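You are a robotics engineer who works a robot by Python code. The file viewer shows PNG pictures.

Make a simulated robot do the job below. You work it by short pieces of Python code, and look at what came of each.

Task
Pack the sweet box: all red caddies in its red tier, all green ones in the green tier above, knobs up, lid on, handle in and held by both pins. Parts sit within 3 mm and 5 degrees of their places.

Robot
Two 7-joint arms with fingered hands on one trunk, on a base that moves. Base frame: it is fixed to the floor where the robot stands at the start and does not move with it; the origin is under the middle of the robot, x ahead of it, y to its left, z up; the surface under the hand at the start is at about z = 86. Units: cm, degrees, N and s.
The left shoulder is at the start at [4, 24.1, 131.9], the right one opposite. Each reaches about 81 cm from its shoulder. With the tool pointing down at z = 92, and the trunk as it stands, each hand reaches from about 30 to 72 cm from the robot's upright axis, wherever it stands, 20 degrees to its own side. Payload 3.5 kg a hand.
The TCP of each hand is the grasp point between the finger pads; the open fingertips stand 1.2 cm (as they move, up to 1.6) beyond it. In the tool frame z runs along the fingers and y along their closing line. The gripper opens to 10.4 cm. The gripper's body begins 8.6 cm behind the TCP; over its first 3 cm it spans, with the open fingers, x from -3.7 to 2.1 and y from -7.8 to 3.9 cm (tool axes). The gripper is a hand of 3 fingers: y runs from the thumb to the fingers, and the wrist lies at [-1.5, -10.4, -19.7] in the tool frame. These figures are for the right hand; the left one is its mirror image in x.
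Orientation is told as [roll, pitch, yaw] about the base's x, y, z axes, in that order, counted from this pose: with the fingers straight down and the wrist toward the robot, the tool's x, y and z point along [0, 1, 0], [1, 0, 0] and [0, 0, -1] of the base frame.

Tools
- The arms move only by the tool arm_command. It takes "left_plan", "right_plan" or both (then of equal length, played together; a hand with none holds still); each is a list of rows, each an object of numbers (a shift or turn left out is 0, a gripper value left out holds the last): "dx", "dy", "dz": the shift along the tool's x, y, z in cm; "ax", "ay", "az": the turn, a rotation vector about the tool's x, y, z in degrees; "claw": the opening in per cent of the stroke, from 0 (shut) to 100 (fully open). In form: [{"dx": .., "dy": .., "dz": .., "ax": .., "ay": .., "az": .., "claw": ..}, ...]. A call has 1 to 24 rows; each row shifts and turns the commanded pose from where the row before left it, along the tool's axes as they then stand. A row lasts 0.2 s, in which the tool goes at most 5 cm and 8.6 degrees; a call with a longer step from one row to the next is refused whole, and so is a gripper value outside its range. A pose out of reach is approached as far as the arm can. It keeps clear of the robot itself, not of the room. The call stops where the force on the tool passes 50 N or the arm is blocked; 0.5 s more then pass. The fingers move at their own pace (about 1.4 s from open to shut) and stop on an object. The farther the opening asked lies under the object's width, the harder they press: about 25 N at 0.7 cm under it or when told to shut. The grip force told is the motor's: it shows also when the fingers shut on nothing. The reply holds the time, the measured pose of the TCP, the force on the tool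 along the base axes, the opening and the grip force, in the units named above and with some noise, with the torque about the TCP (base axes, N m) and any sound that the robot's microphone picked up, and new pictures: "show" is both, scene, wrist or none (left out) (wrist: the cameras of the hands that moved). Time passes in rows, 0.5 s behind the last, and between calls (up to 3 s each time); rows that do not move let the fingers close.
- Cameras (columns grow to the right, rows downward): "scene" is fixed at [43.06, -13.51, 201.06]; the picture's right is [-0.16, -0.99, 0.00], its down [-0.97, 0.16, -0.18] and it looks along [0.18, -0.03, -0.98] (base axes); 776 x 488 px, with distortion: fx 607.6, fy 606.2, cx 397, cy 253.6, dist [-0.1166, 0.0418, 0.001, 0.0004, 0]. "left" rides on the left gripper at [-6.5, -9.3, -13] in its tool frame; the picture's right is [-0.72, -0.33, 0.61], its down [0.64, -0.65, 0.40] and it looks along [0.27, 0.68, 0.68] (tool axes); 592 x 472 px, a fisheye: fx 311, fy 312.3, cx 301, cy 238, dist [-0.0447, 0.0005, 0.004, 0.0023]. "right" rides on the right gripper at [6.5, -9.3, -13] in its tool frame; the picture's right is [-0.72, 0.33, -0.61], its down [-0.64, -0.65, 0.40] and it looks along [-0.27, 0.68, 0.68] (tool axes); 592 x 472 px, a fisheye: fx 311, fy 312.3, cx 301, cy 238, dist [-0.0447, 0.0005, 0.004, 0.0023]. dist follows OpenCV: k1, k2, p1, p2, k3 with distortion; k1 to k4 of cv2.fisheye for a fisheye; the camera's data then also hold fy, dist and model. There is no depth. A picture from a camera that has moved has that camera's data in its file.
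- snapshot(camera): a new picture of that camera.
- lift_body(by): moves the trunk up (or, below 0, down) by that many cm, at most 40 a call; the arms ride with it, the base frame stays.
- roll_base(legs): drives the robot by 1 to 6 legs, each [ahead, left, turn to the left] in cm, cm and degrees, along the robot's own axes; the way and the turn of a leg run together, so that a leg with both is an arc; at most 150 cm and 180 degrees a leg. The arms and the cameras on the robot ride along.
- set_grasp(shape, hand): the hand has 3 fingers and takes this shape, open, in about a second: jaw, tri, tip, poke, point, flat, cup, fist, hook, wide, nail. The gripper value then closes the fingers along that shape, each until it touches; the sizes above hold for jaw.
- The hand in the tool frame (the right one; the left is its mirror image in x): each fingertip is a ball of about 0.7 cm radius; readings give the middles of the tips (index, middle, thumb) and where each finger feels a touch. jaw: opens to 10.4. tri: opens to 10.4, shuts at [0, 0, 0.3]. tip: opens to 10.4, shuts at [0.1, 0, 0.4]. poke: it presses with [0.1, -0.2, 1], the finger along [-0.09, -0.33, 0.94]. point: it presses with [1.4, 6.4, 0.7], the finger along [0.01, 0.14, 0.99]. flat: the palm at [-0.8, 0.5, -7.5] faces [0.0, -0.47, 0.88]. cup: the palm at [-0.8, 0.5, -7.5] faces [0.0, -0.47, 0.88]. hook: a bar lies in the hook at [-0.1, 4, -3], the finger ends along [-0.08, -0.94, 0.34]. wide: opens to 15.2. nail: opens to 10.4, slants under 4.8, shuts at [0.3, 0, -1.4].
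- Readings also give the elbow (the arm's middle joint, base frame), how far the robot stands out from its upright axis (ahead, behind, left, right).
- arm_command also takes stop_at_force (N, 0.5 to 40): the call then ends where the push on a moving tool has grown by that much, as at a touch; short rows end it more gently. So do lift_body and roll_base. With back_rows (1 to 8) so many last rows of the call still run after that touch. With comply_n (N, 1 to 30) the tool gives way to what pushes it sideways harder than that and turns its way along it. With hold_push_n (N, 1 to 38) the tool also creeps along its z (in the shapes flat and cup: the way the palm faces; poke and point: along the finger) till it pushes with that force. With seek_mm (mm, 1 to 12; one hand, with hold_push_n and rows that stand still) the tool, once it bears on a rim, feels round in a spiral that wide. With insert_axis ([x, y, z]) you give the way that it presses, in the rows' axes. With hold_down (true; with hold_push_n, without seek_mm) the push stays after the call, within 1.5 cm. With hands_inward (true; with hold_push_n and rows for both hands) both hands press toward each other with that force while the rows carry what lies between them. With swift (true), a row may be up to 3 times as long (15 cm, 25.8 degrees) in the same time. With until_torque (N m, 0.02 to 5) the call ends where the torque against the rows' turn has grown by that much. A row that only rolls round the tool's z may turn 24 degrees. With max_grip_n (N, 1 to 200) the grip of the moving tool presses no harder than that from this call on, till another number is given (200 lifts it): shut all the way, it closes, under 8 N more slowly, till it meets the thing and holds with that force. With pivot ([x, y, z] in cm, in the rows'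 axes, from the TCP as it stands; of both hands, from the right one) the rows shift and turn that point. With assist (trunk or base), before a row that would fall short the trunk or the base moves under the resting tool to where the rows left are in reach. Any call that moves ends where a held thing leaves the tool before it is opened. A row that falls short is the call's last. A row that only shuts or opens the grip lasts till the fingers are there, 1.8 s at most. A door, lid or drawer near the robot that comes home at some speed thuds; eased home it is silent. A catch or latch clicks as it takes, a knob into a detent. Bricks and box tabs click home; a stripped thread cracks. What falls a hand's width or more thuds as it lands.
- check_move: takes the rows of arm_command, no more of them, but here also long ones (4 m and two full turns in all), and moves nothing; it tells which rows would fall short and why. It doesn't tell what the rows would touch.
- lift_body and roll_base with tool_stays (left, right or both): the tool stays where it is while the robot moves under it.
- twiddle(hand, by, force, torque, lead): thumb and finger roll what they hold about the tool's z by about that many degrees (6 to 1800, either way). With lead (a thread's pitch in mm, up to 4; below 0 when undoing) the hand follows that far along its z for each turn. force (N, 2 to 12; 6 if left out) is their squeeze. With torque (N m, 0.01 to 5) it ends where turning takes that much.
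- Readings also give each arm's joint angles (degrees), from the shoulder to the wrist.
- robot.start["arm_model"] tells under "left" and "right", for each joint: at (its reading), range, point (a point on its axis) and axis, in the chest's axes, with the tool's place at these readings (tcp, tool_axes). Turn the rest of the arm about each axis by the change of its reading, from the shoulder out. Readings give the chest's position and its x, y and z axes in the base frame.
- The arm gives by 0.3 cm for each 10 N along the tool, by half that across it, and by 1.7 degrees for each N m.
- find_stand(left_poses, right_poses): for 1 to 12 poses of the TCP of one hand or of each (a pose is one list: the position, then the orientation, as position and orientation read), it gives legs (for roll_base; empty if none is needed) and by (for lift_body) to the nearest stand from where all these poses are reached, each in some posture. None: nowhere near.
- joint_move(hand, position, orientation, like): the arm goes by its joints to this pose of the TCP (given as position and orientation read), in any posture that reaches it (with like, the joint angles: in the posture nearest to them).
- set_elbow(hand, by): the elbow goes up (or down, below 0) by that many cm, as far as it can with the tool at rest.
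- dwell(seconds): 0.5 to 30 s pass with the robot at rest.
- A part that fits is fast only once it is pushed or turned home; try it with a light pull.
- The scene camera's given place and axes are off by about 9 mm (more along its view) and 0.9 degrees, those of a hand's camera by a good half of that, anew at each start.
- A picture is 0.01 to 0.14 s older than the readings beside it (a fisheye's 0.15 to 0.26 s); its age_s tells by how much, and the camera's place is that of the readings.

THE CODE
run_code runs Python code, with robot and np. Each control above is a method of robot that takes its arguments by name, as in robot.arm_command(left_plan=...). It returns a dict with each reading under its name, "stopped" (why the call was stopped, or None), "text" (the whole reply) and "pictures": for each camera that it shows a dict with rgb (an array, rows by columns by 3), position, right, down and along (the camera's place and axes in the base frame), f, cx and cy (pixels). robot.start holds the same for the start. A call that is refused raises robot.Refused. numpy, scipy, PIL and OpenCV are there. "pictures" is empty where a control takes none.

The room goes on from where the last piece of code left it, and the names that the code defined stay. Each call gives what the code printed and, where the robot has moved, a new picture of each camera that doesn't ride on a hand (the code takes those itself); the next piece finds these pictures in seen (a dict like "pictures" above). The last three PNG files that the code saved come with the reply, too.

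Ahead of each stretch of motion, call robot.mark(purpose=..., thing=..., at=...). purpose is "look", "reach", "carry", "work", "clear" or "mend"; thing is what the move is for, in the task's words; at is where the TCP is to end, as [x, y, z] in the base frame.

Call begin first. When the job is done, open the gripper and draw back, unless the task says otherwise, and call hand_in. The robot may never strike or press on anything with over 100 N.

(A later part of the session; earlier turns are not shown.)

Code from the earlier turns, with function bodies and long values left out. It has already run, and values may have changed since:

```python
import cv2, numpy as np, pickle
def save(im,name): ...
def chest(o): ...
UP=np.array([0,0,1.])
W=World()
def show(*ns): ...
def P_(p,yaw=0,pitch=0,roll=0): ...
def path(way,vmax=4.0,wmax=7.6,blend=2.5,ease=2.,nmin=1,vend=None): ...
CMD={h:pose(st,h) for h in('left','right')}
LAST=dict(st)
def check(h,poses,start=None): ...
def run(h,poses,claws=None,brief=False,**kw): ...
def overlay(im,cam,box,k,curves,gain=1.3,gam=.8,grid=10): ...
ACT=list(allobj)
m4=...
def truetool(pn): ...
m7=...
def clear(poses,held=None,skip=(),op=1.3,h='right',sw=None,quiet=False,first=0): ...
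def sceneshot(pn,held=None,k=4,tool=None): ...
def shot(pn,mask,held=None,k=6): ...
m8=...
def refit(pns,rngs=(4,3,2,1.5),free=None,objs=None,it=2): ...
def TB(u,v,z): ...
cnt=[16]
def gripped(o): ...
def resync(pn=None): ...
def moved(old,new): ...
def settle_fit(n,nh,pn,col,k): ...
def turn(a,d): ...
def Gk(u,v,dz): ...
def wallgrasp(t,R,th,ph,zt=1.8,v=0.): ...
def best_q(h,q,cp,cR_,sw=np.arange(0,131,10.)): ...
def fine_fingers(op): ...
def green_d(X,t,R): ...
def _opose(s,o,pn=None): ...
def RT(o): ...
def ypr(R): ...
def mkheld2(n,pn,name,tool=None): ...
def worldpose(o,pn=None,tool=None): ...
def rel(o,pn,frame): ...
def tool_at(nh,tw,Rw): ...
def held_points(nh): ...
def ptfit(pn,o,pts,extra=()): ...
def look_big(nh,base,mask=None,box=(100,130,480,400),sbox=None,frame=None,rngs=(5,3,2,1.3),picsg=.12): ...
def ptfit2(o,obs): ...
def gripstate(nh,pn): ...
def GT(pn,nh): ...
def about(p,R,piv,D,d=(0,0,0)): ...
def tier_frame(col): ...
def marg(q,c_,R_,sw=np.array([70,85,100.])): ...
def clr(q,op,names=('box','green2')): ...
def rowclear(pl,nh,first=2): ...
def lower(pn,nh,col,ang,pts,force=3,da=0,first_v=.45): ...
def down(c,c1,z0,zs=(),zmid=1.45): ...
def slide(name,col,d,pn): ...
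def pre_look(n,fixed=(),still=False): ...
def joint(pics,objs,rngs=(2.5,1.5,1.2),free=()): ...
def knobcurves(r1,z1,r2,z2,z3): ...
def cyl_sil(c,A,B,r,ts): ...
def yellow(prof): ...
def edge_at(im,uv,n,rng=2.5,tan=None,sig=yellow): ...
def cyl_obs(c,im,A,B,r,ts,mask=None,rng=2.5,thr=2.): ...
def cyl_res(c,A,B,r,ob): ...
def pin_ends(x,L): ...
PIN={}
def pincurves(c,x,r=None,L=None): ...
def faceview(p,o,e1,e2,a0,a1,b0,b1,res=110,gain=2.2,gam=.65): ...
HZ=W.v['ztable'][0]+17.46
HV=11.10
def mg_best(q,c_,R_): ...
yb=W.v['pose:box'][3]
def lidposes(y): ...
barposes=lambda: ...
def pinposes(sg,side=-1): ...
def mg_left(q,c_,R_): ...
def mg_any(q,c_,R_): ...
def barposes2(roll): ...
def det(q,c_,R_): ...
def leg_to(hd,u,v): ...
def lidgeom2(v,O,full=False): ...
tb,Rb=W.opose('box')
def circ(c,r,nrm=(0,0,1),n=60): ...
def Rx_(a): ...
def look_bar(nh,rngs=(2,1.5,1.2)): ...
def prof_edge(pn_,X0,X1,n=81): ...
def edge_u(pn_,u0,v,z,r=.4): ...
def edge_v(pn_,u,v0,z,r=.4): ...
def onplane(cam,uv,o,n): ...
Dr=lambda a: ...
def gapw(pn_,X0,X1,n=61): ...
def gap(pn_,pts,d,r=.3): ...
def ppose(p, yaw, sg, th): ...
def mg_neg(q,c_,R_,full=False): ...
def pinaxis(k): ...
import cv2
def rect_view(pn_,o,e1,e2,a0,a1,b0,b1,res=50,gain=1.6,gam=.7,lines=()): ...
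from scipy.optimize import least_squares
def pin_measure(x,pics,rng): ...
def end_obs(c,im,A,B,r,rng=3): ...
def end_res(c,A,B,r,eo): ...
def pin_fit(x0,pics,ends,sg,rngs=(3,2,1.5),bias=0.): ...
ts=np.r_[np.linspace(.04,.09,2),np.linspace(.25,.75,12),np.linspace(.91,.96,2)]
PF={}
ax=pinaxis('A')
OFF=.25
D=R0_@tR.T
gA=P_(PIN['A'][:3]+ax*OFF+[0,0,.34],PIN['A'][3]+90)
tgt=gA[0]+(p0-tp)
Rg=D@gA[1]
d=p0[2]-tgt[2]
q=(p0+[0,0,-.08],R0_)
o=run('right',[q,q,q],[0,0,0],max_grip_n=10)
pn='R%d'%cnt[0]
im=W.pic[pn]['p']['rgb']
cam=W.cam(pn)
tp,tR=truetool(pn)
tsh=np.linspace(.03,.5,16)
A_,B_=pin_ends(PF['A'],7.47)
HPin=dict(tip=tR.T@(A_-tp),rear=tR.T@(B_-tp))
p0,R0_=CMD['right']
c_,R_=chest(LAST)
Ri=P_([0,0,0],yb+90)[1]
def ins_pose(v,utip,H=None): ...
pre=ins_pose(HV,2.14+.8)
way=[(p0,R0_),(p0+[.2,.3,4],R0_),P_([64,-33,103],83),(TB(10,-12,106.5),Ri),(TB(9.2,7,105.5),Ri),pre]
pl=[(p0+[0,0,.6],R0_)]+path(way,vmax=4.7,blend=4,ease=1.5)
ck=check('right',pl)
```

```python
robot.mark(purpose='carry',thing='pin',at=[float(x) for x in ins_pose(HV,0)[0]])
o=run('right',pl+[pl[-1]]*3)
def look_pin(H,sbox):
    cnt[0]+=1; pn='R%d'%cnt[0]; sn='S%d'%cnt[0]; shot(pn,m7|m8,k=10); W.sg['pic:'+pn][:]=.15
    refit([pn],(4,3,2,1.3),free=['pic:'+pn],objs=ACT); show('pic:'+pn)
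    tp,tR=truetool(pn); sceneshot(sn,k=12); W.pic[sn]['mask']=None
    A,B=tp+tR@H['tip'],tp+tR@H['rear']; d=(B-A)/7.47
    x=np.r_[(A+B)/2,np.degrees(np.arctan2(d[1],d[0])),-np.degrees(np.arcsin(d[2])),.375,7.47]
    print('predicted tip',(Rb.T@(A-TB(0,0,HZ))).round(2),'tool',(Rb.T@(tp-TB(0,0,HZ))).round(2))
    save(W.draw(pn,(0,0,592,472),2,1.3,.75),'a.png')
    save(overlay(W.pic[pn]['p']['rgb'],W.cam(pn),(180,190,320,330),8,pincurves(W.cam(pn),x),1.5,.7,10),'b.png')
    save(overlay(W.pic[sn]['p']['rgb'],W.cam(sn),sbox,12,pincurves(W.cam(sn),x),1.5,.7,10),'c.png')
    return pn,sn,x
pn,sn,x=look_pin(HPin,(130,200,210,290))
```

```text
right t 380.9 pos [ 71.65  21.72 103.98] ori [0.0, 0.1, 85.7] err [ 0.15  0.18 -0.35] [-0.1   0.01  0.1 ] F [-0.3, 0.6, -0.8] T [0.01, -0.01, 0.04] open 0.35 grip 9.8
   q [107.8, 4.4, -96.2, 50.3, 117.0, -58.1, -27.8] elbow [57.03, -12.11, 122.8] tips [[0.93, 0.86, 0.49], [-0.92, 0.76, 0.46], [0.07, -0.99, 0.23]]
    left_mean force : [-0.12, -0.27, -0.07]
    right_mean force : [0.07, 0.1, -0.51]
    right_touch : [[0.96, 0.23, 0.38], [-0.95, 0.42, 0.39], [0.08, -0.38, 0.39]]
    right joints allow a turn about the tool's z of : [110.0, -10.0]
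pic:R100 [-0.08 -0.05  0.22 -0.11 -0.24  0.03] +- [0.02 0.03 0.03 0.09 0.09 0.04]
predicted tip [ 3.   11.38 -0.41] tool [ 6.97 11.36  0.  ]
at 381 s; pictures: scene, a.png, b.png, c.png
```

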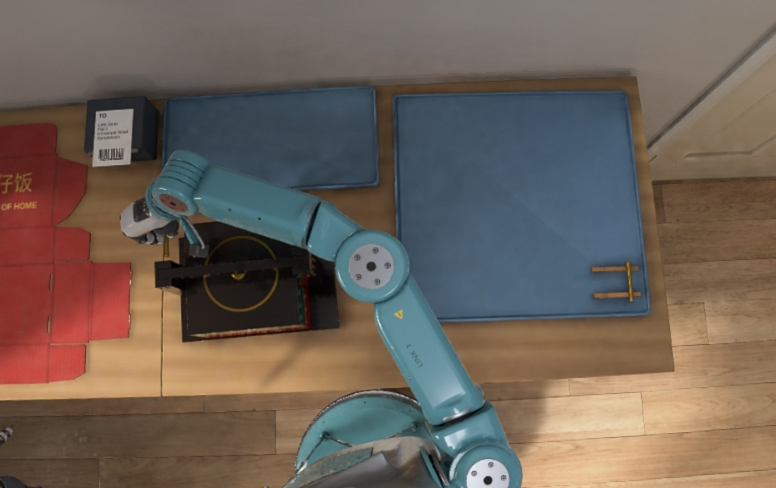

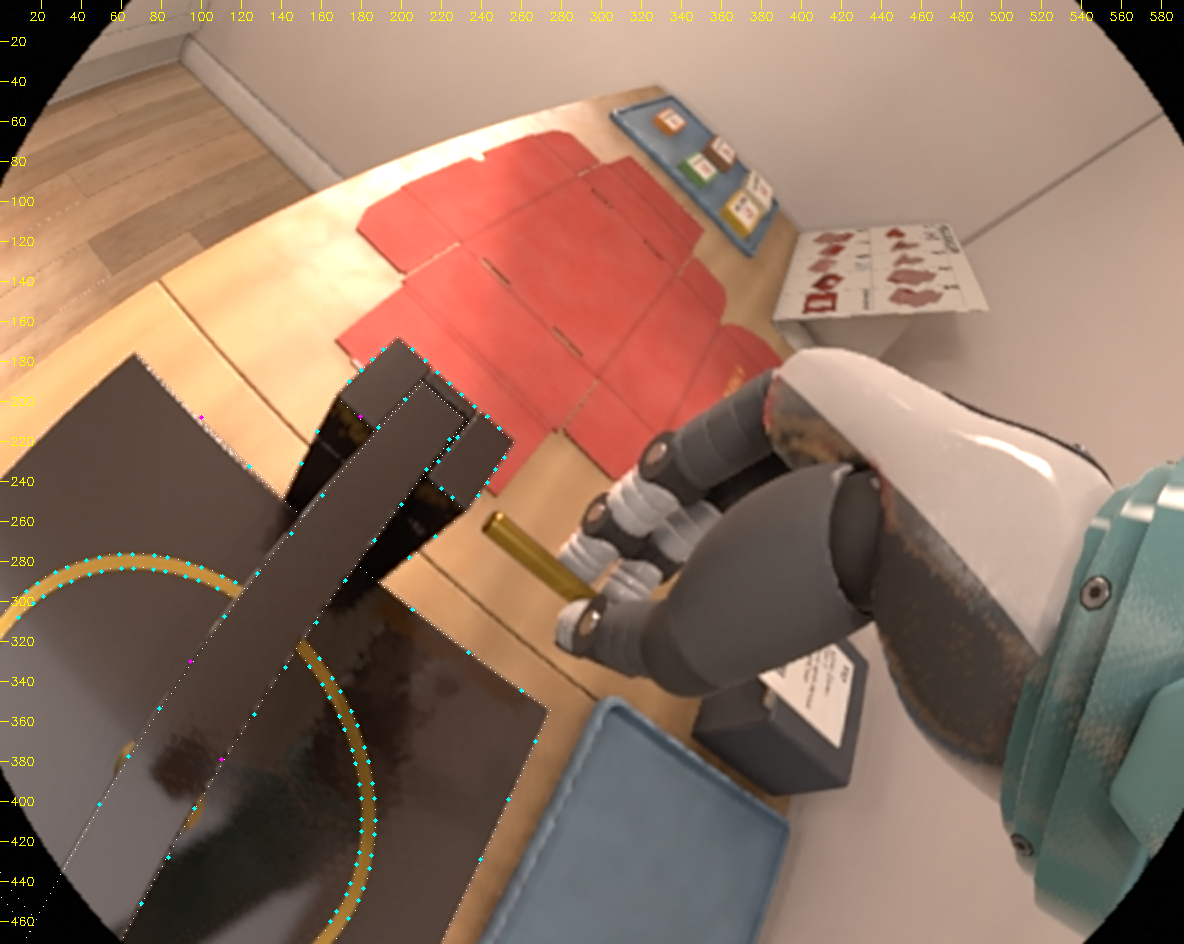

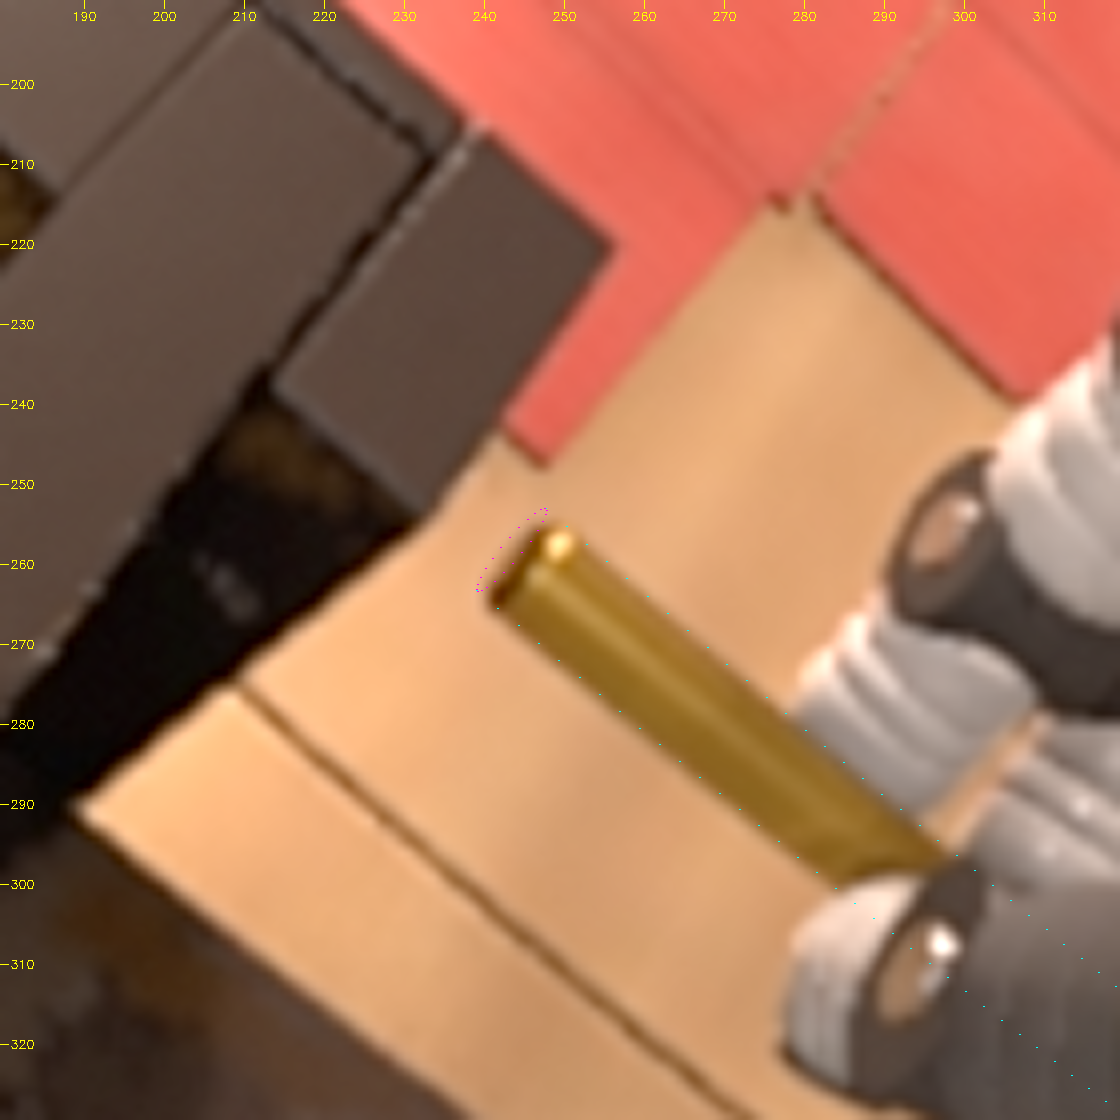

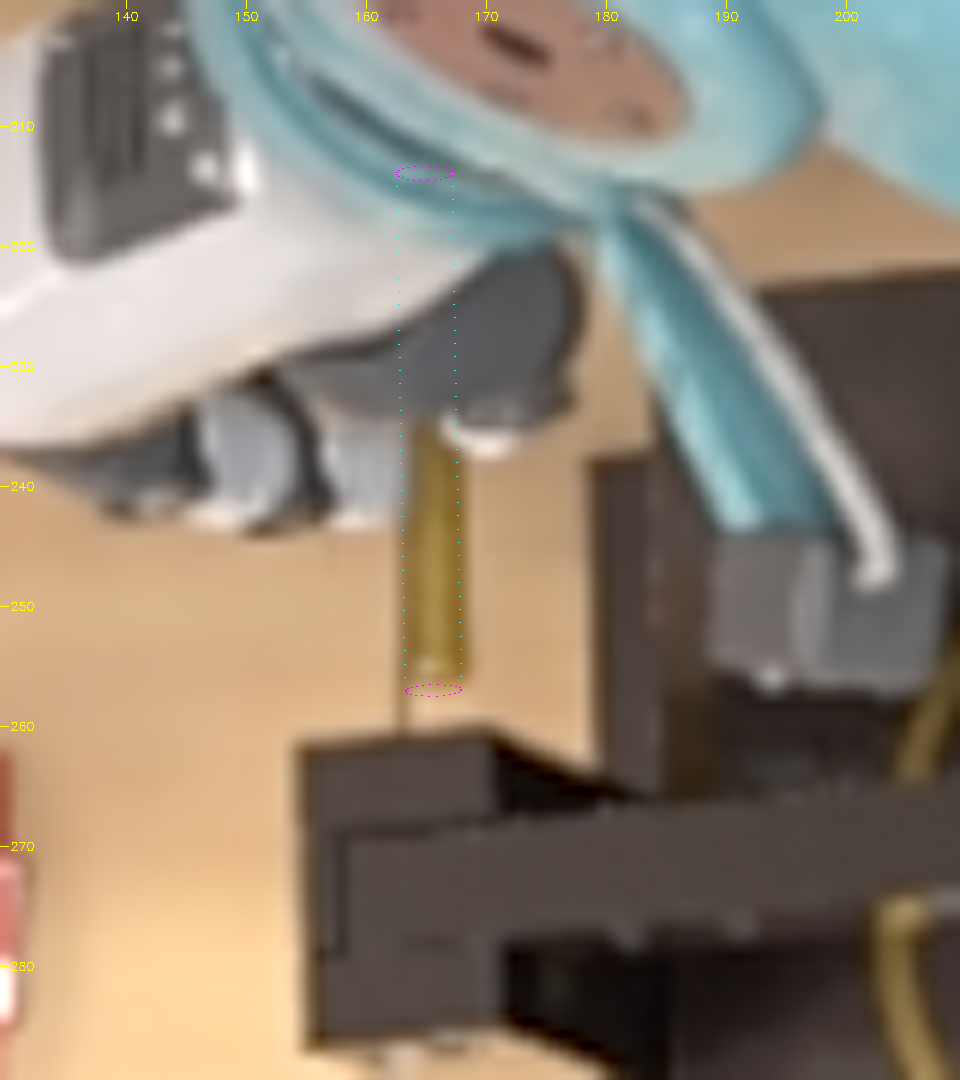

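```python
tiles=[]
for p_,s in (('R84',1),('R85',1),('R86',1),('R95',1),('R84',-1),('R85',-1),('R86',-1),('R95',-1)):
    z=rect_view(p_,TB(-2.14,s*11.1,HZ),-Rb[:,1],UP,-1.9,1.9,-1.6,1.5,90,2.2,.7,[('h',0),('v',0),('h',105.04-HZ),('v',s*1.11),('v',-s*1.64)])
    cv2.circle(z,(171,135),43,(255,0,255),1); tiles.append(z)
save(np.vstack([np.hstack(tiles[:4]),np.hstack(tiles[4:])]),'a.png')
im=W.pic[pn]['p']['rgb']; cam=W.cam(pn)
zl=86.44+12.42
xm=x.copy(); xm[2]=2*zl-x[2]; xm[4]*=-1
save(overlay(im,cam,(140,260,280,380),8,pincurves(cam,xm),3.5,.75,10),'b.png')
```

```text
at 381 s; pictures: a.png, b.png
```

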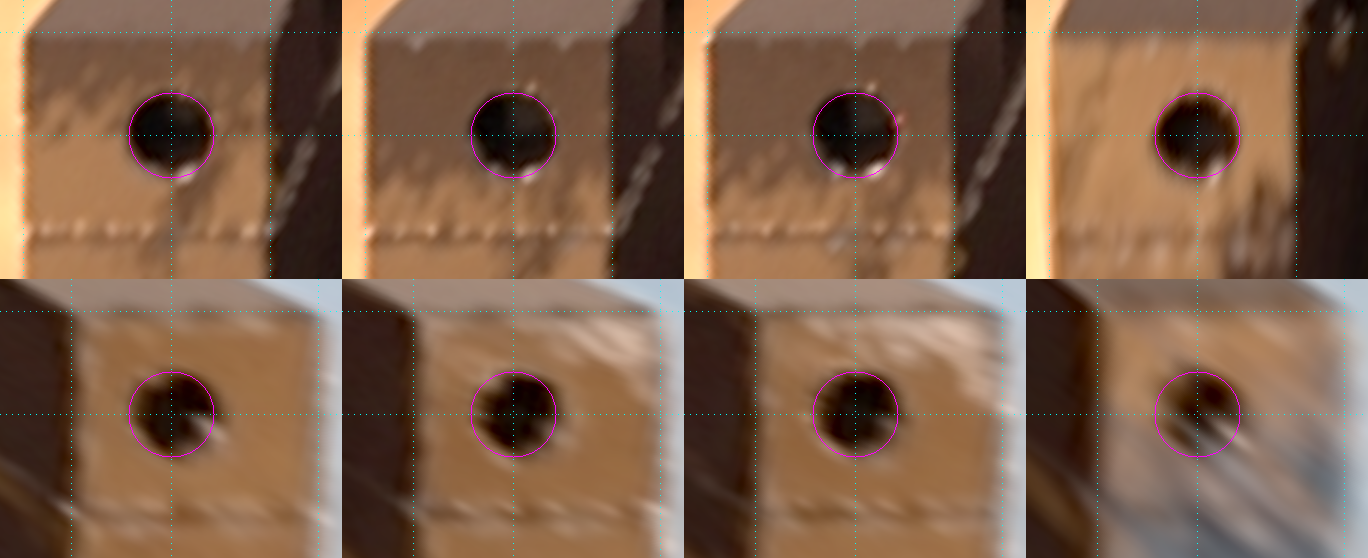

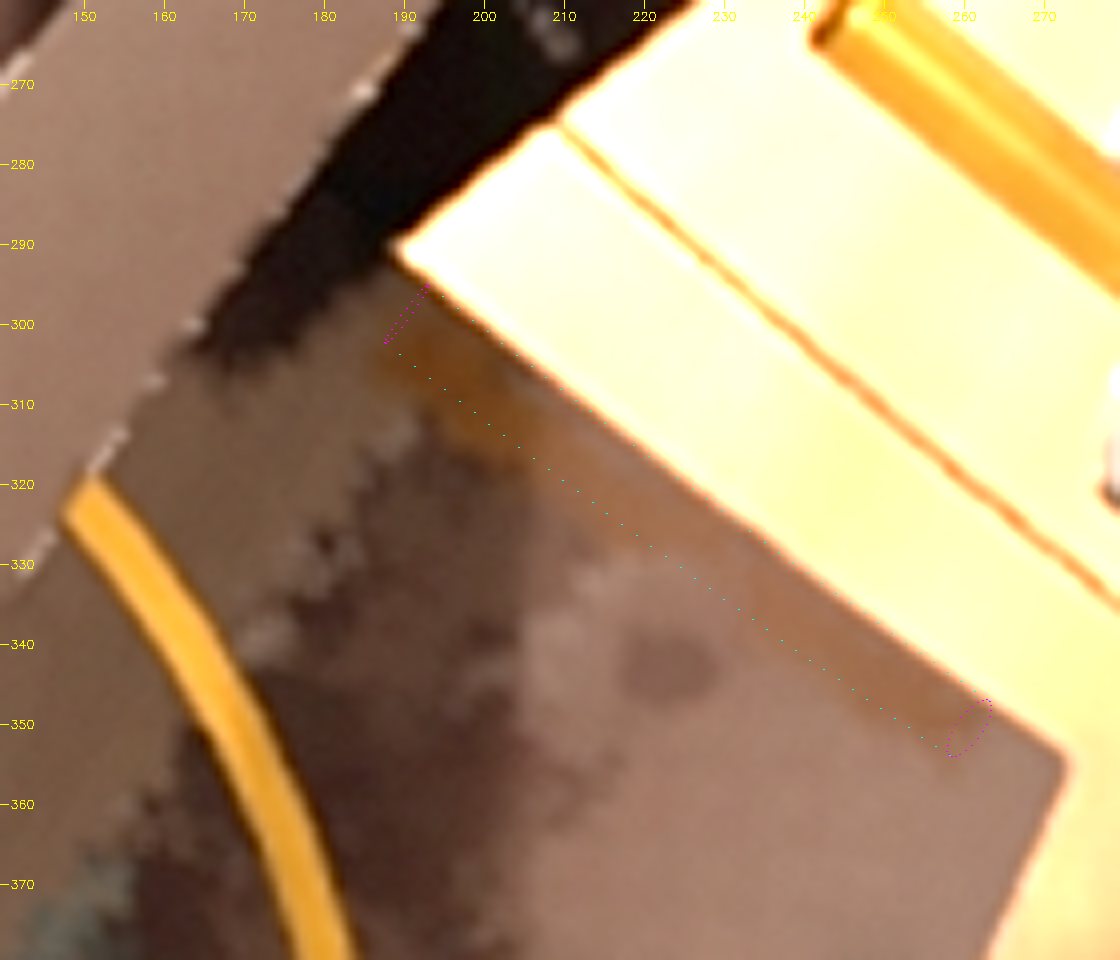

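```python
def held_pin_fit(pn,sn,H,H0=None,soff=(-.045,.01),tsw=np.linspace(.04,.42,16),tss=np.linspace(.05,.33,8),sgz=.07,sgs=1.5,verbose=True,tipseen=True):
    tp,tR=truetool(pn); H0=H0 or H
    def toy(H):
        d=(H['tip']-H['rear']); d=d/d[0]; g0=H['tip']-d*H['tip'][0]; return np.r_[g0[1],g0[2],np.degrees(d[1]),np.degrees(d[2]),H['tip'][0],.375,.42,0,0]
    y0=toy(H0); y=toy(H); sg=np.array([.07,sgz,2.5,sgs,.3,.03,.05,.025,.025])
    def ends(y):
        d=np.r_[1,np.radians(y[2]),np.radians(y[3])]; tip=np.r_[0,y[0],y[1]]+d*y[4]; d=d/np.linalg.norm(d); return tip,tip-d*7.47
    def world(y,scene=False):
        a_,b_=ends(y); o_=Rb@np.r_[soff[0]+y[7],soff[1]+y[8],0] if scene else 0; return tp+tR@a_+o_,tp+tR@b_+o_
    cw=W.cam(pn); iw=W.pic[pn]['p']['rgb'].astype(float)
    if sn: cs=W.cam(sn); is_=W.pic[sn]['p']['rgb'].astype(float)
    for rng in (3,2,1.5):
        A,B=world(y); ow=cyl_obs(cw,iw,A,B,y[5],tsw,None,rng); ew=end_obs(cw,iw,A,B,y[5],rng+1) if tipseen else None
        if sn: As,Bs=world(y,True); os_=cyl_obs(cs,is_,As,Bs,y[6],tss,None,min(rng,1.5)); es=end_obs(cs,is_,As,Bs,y[6],rng) if tipseen else None
        def f(y):
            A,B=world(y); r=[cyl_res(cw,A,B,y[5],ow)/.5,(y-y0)/sg]
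            if ew is not None: r.append([end_res(cw,A,B,y[5],ew)/.4])
            if sn:
                As,Bs=world(y,True); r.append(cyl_res(cs,As,Bs,y[6],os_)/.35)
                if es is not None: r.append([end_res(cs,As,Bs,y[6],es)/.5])
            return np.concatenate(r)
        s=least_squares(f,y,loss='soft_l1'); y=s.x
    A,B=world(y); tip,rear=ends(y); d=Rb.T@(B-A)/7.47
    C=np.linalg.inv(s.jac.T@s.jac); J=np.array([(Rb.T@(world(y+e*1e-4)[0]-A))/1e-4 for e in np.eye(len(y))]).T
    if verbose: print('y',y.round(3),'tip',(Rb.T@(A-TB(0,0,HZ))).round(3),'+-',np.sqrt(np.diag(J@C@J.T)).round(2),'dir deg (v,z) toward rear',np.degrees(d[1:]).round(2),'n',len(ow),len(os_) if sn else 0)
    x=np.r_[(A+B)/2,np.degrees(np.arctan2((B-A)[1],(B-A)[0])),-np.degrees(np.arcsin((B-A)[2]/7.47)),.375,7.47]
    return dict(tip=tip,rear=rear),x
H1,x=held_pin_fit(pn,None,HPin)
H2,x=held_pin_fit(pn,sn,HPin)
_=held_pin_fit(pn,sn,HPin,sgz=1,sgs=10)
c1=W.cam(sn); print('scene check: post outer',np.mean([edge_v(sn,u,12.74,105.04) for u in(1.3,1.6,-1.4,-1.7)]).round(3),'far',np.mean([edge_u(sn,2.14,v,105.04) for v in(10.4,10.8,11.2,12.3)]).round(3))
save(overlay(W.pic[pn]['p']['rgb'],W.cam(pn),(200,200,310,310),10,pincurves(W.cam(pn),x),1.3,.7,10),'b.png')
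save(overlay(W.pic[sn]['p']['rgb'],W.cam(sn),(150,228,185,268),24,pincurves(W.cam(sn),x),1.3,.7,5),'c.png')
save(W.draw(pn,(130,155,270,300),8,1.6,.7),'a.png')
```

```text
y [ 0.01  0.46 -0.04 -0.41  3.84  0.36  0.42  0.    0.  ] tip [ 3.13 11.36 -0.41] +- [0.03 0.08 0.11] dir deg (v,z) toward rear [ 0.22 -0.68] n 32 0
y [-0.02  0.43 -0.11 -0.64  3.85  0.36  0.41  0.   -0.02] tip [ 3.12 11.33 -0.37] +- [0.03 0.07 0.1 ] dir deg (v,z) toward rear [ 0.29 -0.91] n 32 16
y [-0.04  0.4  -0.2  -0.77  3.86  0.36  0.41  0.   -0.01] tip [ 3.11 11.3  -0.33] +- [0.03 0.09 0.13] dir deg (v,z) toward rear [ 0.38 -1.04] n 32 16
scene check: post outer 12.752 far 2.13
at 381 s; pictures: b.png, c.png, a.png
```

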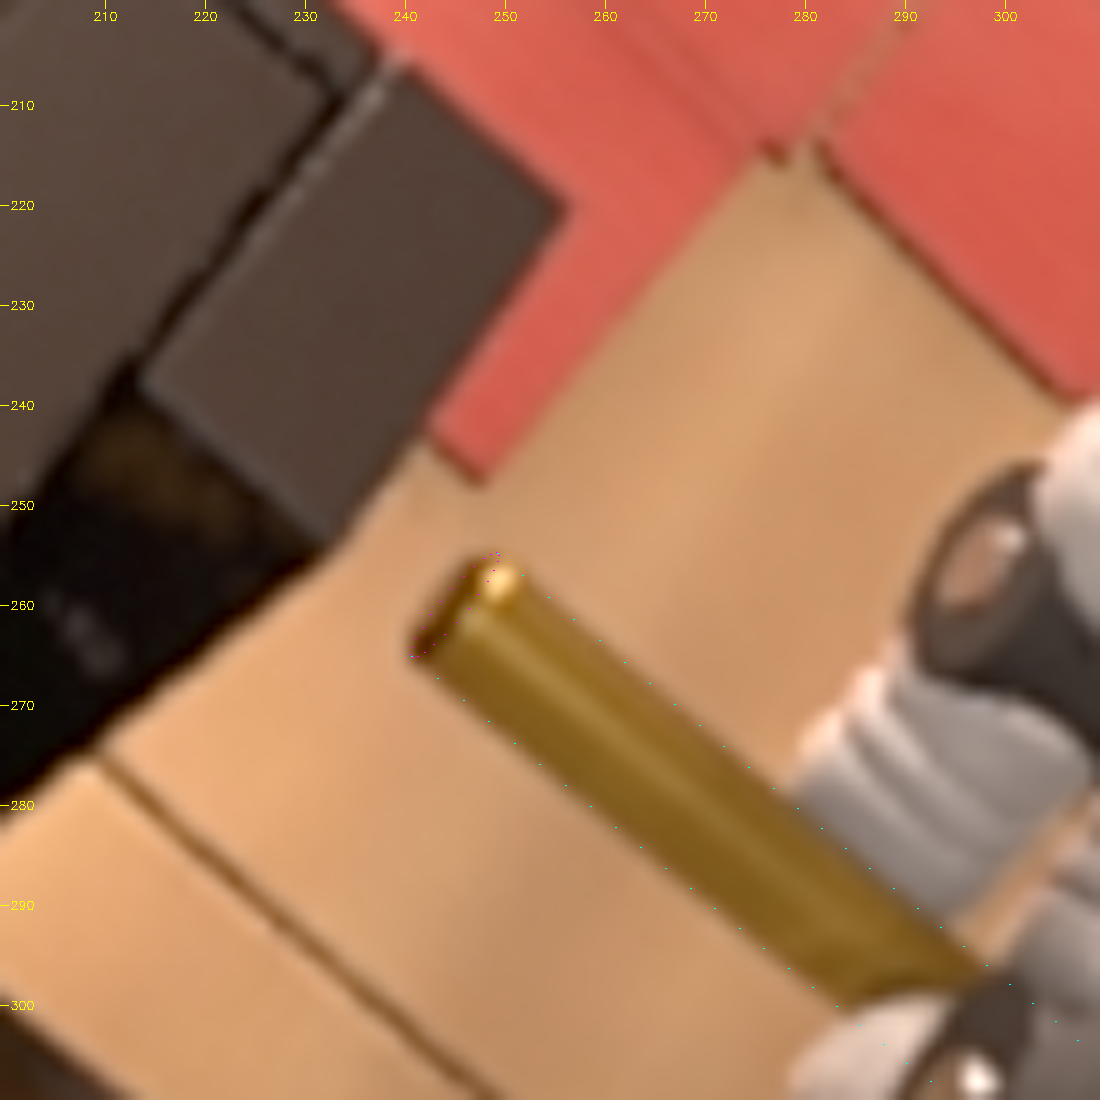

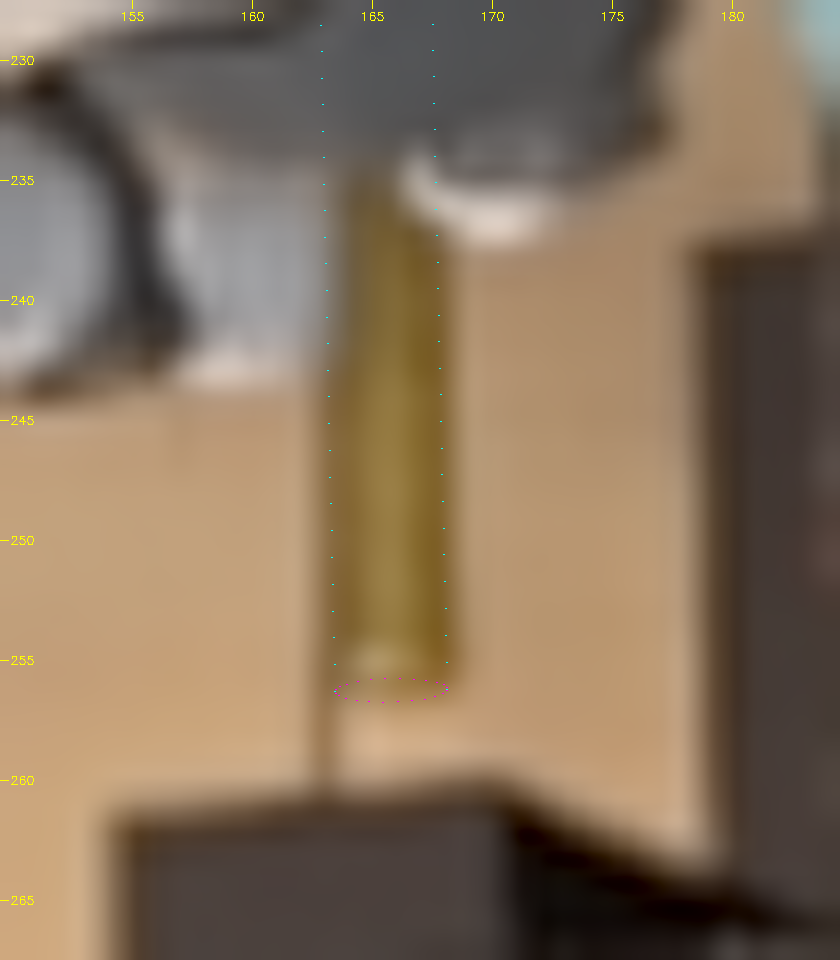

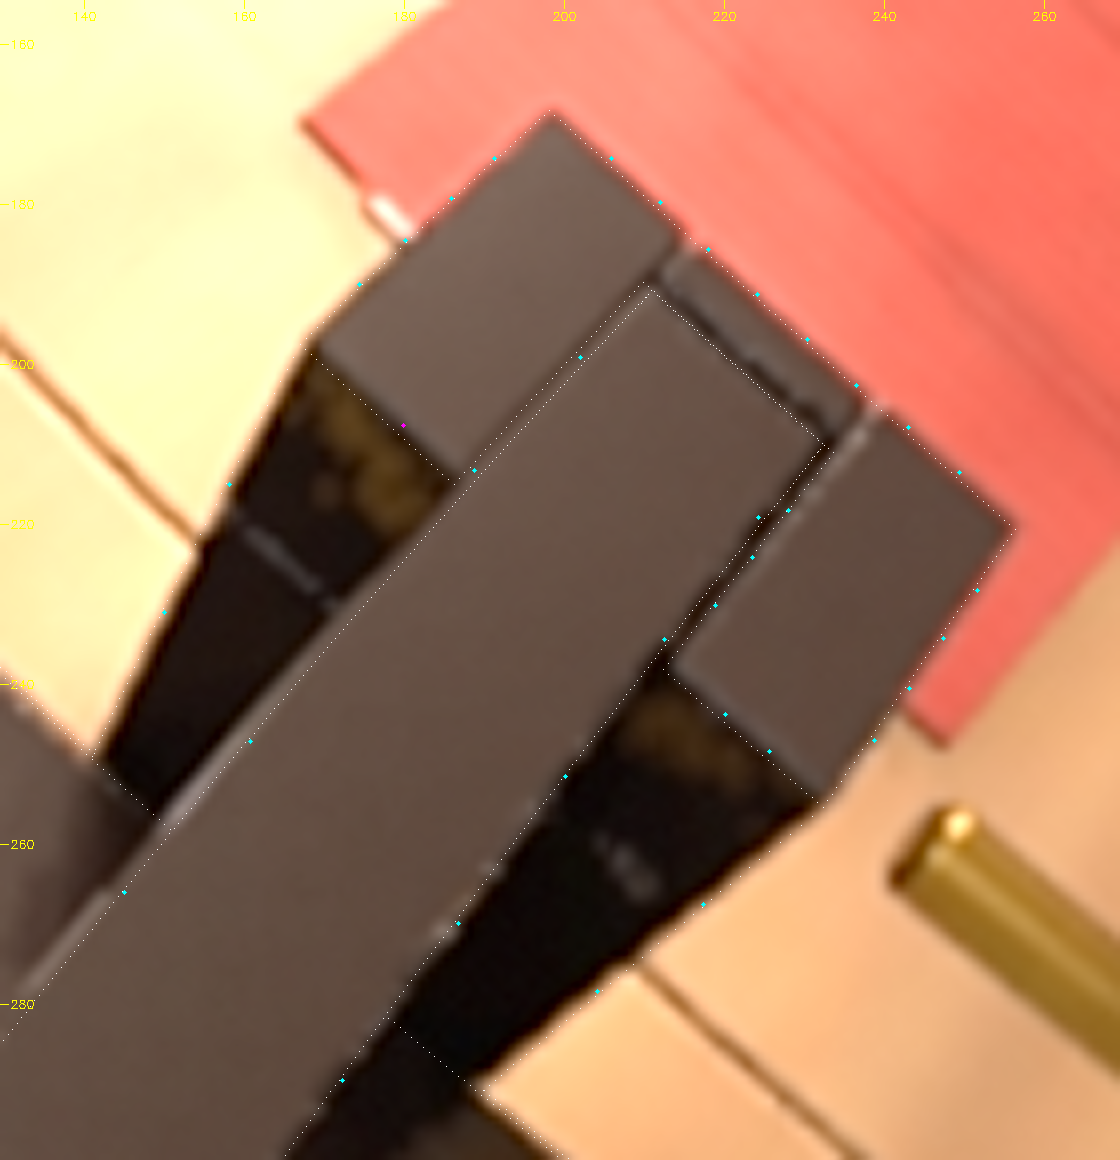

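```python
HPin2=H2
p0,R0_=CMD['right']; d=Rb@[-.7,-.19,.31]
pl=[(p0+d*np.array(f),R0_) for f in ([.3,.6,.6],[.7,1,1],[1,1,1])]
pl=[(p0+Rb@(np.array([-.7,-.19,.31])*f),R0_) for f in ([.3,.6,.6],[.7,1,1],[1,1,1])]
o=run('right',pl+[pl[-1]]*3)
def look_pin2(H,sbox,**kw):
    cnt[0]+=1; pn='R%d'%cnt[0]; sn='S%d'%cnt[0]; shot(pn,m7|m8,k=10); W.sg['pic:'+pn][:]=.15
    refit([pn],(4,3,2,1.3),free=['pic:'+pn],objs=ACT); show('pic:'+pn)
    sceneshot(sn,k=12); W.pic[sn]['mask']=None
    print('tool seen',(Rb.T@(truetool(pn)[0]-TB(0,0,HZ))).round(2),'read',(Rb.T@(W.pic[pn]['tool'][0]-TB(0,0,HZ))).round(2))
    held_pin_fit(pn,None,H,**kw); H_,x=held_pin_fit(pn,sn,H,**kw)
    save(overlay(W.pic[pn]['p']['rgb'],W.cam(pn),(200,200,310,310),10,pincurves(W.cam(pn),x),1.3,.7,10),'b.png')
    save(overlay(W.pic[sn]['p']['rgb'],W.cam(sn),sbox,20,pincurves(W.cam(sn),x),1.3,.7,5),'c.png')
    return pn,sn,H_,x
pn,sn,H3,x=look_pin2(H2,(148,232,188,278),tss=np.linspace(.05,.3,8))
```

```text
right t 382.2 pos [ 70.98  21.36 104.48] ori [0.0, 0.0, 85.7] err [ 0.19 -0.04 -0.16] [0.  0.  0.1] F [-0.1, 0.6, -0.5] T [0.0, 0.04, 0.01] open 0.35 grip 10.0
   q [108.8, 6.2, -96.4, 54.5, 116.3, -57.4, -25.2] elbow [57.28, -13.3, 122.82] tips [[0.93, 0.86, 0.49], [-0.92, 0.76, 0.46], [0.05, -1.04, 0.37]]
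    left_mean force : [0.08, 0.23, 0.16]
    right_mean force : [-0.11, -0.31, -0.19]
    right_touch : [[0.87, 0.33, 0.39], [-0.91, 0.23, 0.39], [0.06, -0.43, 0.36]]
    right joints allow a turn about the tool's z of : [110.0, -20.0]
pic:R101 [ 0.13 -0.04  0.21 -0.06 -0.12  0.06] +- [0.02 0.03 0.03 0.09 0.09 0.04]
tool seen [ 6.27 10.95  0.52] read [ 6.17 10.76  0.6 ]
y [-0.01  0.43  0.41 -0.82  3.81  0.35  0.42  0.    0.  ] tip [ 2.46 10.96  0.16] +- [0.03 0.08 0.11] dir deg (v,z) toward rear [-0.3  -1.06] n 32 0
y [-0.04  0.38 -0.75 -2.34  3.84  0.35  0.3  -0.01 -0.08] tip [ 2.43 10.85  0.32] +- [0.03 0.1  0.15] dir deg (v,z) toward rear [ 0.85 -2.58] n 32 16
at 382 s; pictures: scene, b.png, c.png
```

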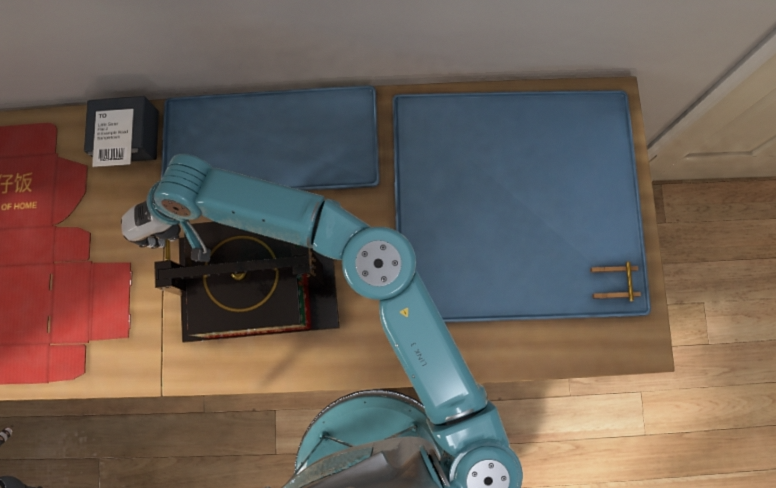

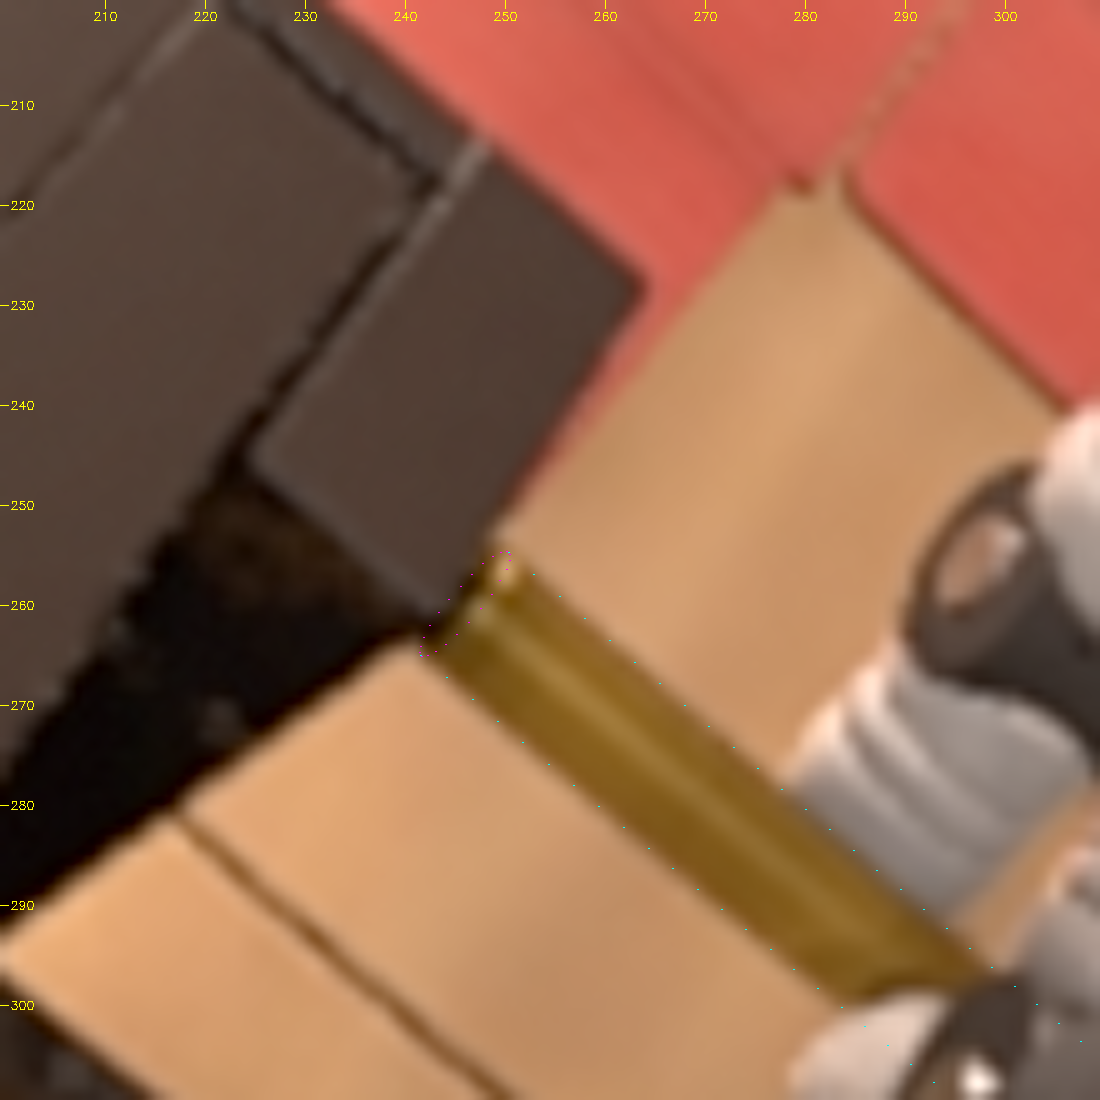

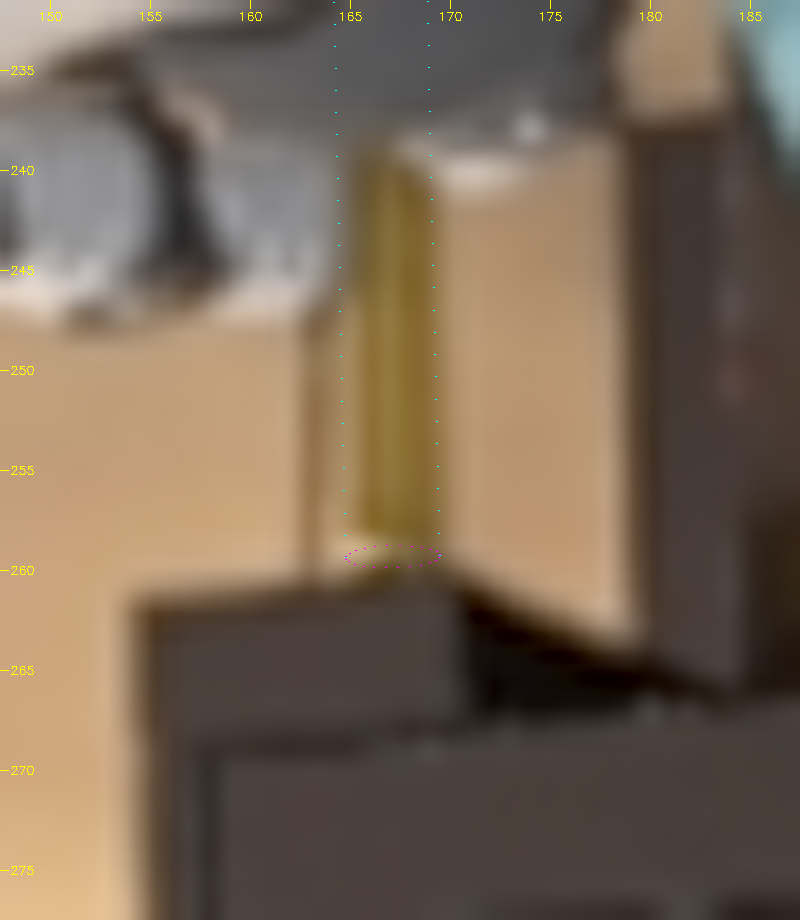

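```python
p0,R0_=CMD['right']
pl=[(p0+Rb@(np.array([-.15,.1,-.15])*f),R0_) for f in (.6,1)]
o=run('right',pl+[pl[-1]]*2)
def look_pin3(H,sbox,**kw):
    cnt[0]+=1; pn='R%d'%cnt[0]; sn='S%d'%cnt[0]; shot(pn,m7|m8,k=10); W.sg['pic:'+pn][:]=.15
    refit([pn],(4,3,2,1.3),free=['pic:'+pn],objs=ACT)
    sceneshot(sn,k=8); W.pic[sn]['mask']=None; tp,tR=truetool(pn)
    print('tool seen',(Rb.T@(tp-TB(0,0,HZ))).round(2),'read',(Rb.T@(W.pic[pn]['tool'][0]-TB(0,0,HZ))).round(2),'tip by old hold',(Rb.T@(tp+tR@H['tip']-TB(0,0,HZ))).round(2))
    H_,x=held_pin_fit(pn,None,H,**kw)
    save(overlay(W.pic[pn]['p']['rgb'],W.cam(pn),(200,200,310,310),10,pincurves(W.cam(pn),x),1.3,.7,10),'b.png')
    save(overlay(W.pic[sn]['p']['rgb'],W.cam(sn),sbox,16,pincurves(W.cam(sn),x),1.3,.7,5),'c.png')
    return pn,sn,H_,x
pn,sn,H3,x=look_pin3(H2,(148,232,188,278),tipseen=False,tsw=np.linspace(.1,.42,14))
```

```text
right t 383.1 pos [ 70.79  21.46 104.42] ori [0.0, 0.1, 85.7] err [ 0.14 -0.05 -0.07] [-0.1   0.01  0.1 ] F [0.8, -0.1, -0.3] T [0.03, 0.02, 0.0] open 0.35 grip 9.9
   q [108.7, 6.1, -96.5, 54.9, 116.0, -57.1, -24.7] elbow [57.2, -13.05, 122.72] tips [[0.93, 0.86, 0.49], [-0.92, 0.76, 0.46], [0.05, -1.04, 0.37]]
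    left_mean force : [0.07, -0.25, -0.02]
    right_mean force : [-0.05, 0.63, -0.3]
    right_touch : [[0.95, 0.32, 0.41], [-0.93, 0.26, 0.37], [-0.07, -0.44, 0.33]]
    right joints allow a turn about the tool's z of : [110.0, -20.0]
tool seen [ 6.14 11.09  0.38] read [ 6.   11.02  0.54] tip by old hold [ 2.29 11.05  0.  ]
y [-0.01  0.43  0.43 -0.79  3.85  0.35  0.42  0.    0.  ] tip [ 2.29 11.1   0.02] +- [0.3  0.08 0.11] dir deg (v,z) toward rear [-0.3  -1.03] n 28 0
at 383 s; pictures: scene, b.png, c.png
```

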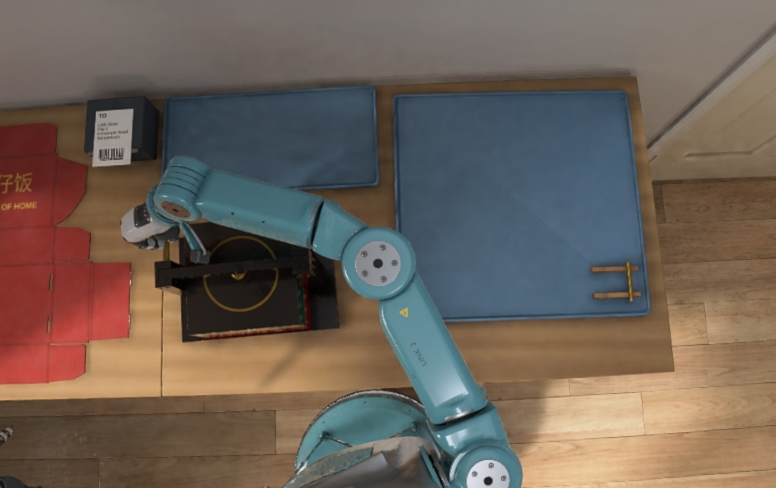

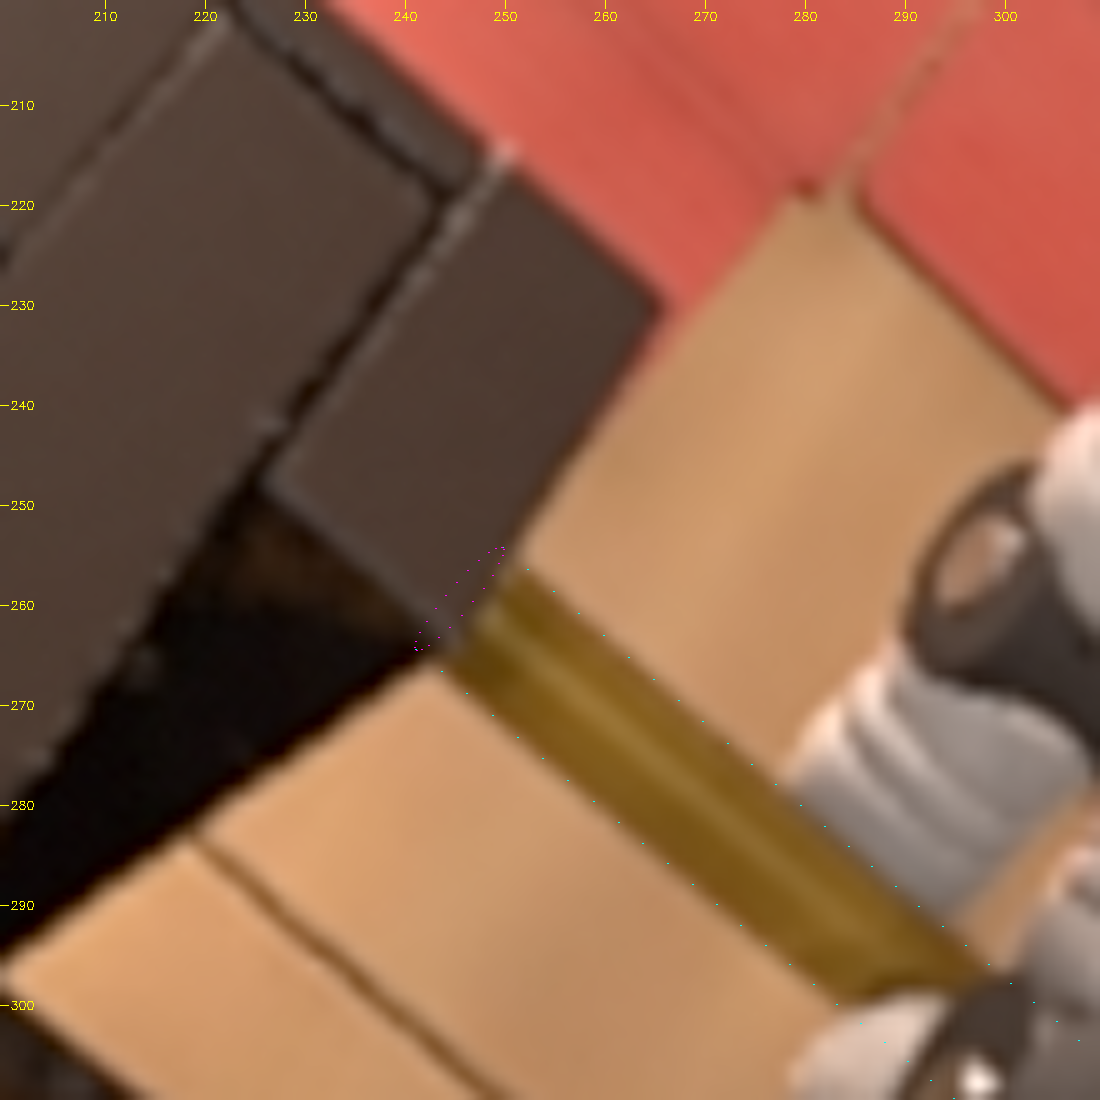

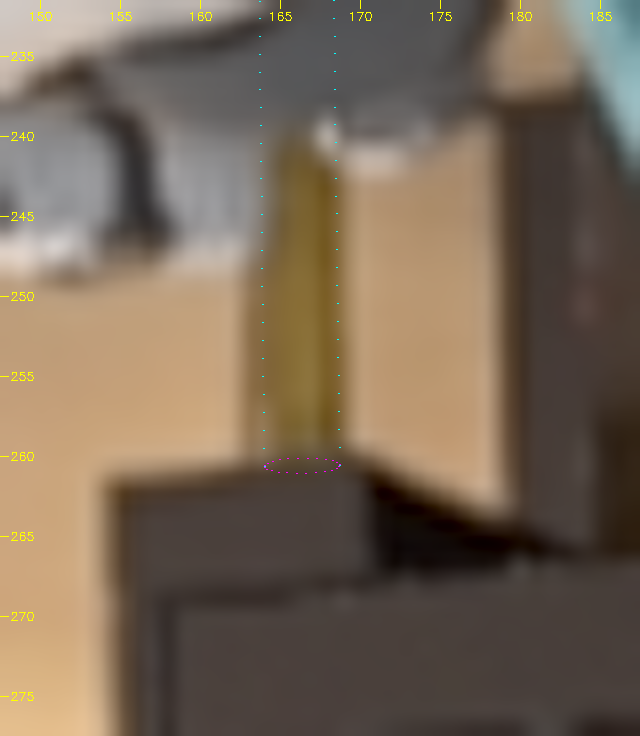

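```python
p0,R0_=CMD['right']
steps=np.cumsum([.08,.08,.08,.08,.1,.14,.2,.25,.25,.2,.2,.22,.2])
print(steps[-1])
pl=[(p0+Rb@[-s_,0,0],R0_) for s_ in steps]
robot.mark(purpose='work',thing='pin',at=[float(x) for x in pl[-1][0]])
o=run('right',pl+[pl[-1]]*2,stop_at_force=3)
pn,sn,H4,x=look_pin3(H3,(148,232,188,278),tipseen=False,tsw=np.linspace(.33,.45,6))
```

```text
2.08
right t 386.3 pos [ 68.65  21.78 104.33] ori [0.0, 0.0, 85.7] err [ 0.08  0.11 -0.16] [0.  0.  0.1] F [0.6, 0.6, -0.1] T [-0.01, 0.02, -0.01] open 0.23 grip 9.9
   q [109.8, 8.1, -97.4, 62.6, 113.8, -54.6, -18.7] elbow [57.46, -14.17, 123.19] tips [[0.93, 0.77, 0.5], [-0.92, 0.76, 0.46], [0.05, -1.04, 0.37]]
    left_mean force : [-0.13, -0.4, 0.18]
    right_mean force : [0.29, 0.71, 0.0]
    right_touch : [[0.91, 0.33, 0.37], [-0.93, 0.33, 0.44], [0.01, -0.47, 0.33]]
    right joints allow a turn about the tool's z of : [110.0, -30.0]
tool seen [ 3.98 11.08  0.42] read [ 4.   11.1   0.51] tip by old hold [ 0.13 11.1   0.06]
y [-0.02  0.44  0.69 -0.85  3.85  0.35  0.42  0.    0.  ] tip [ 0.13 11.1   0.05] +- [0.3  0.11 0.11] dir deg (v,z) toward rear [-0.59 -1.03] n 10 0
at 386 s; pictures: scene, b.png, c.png
```

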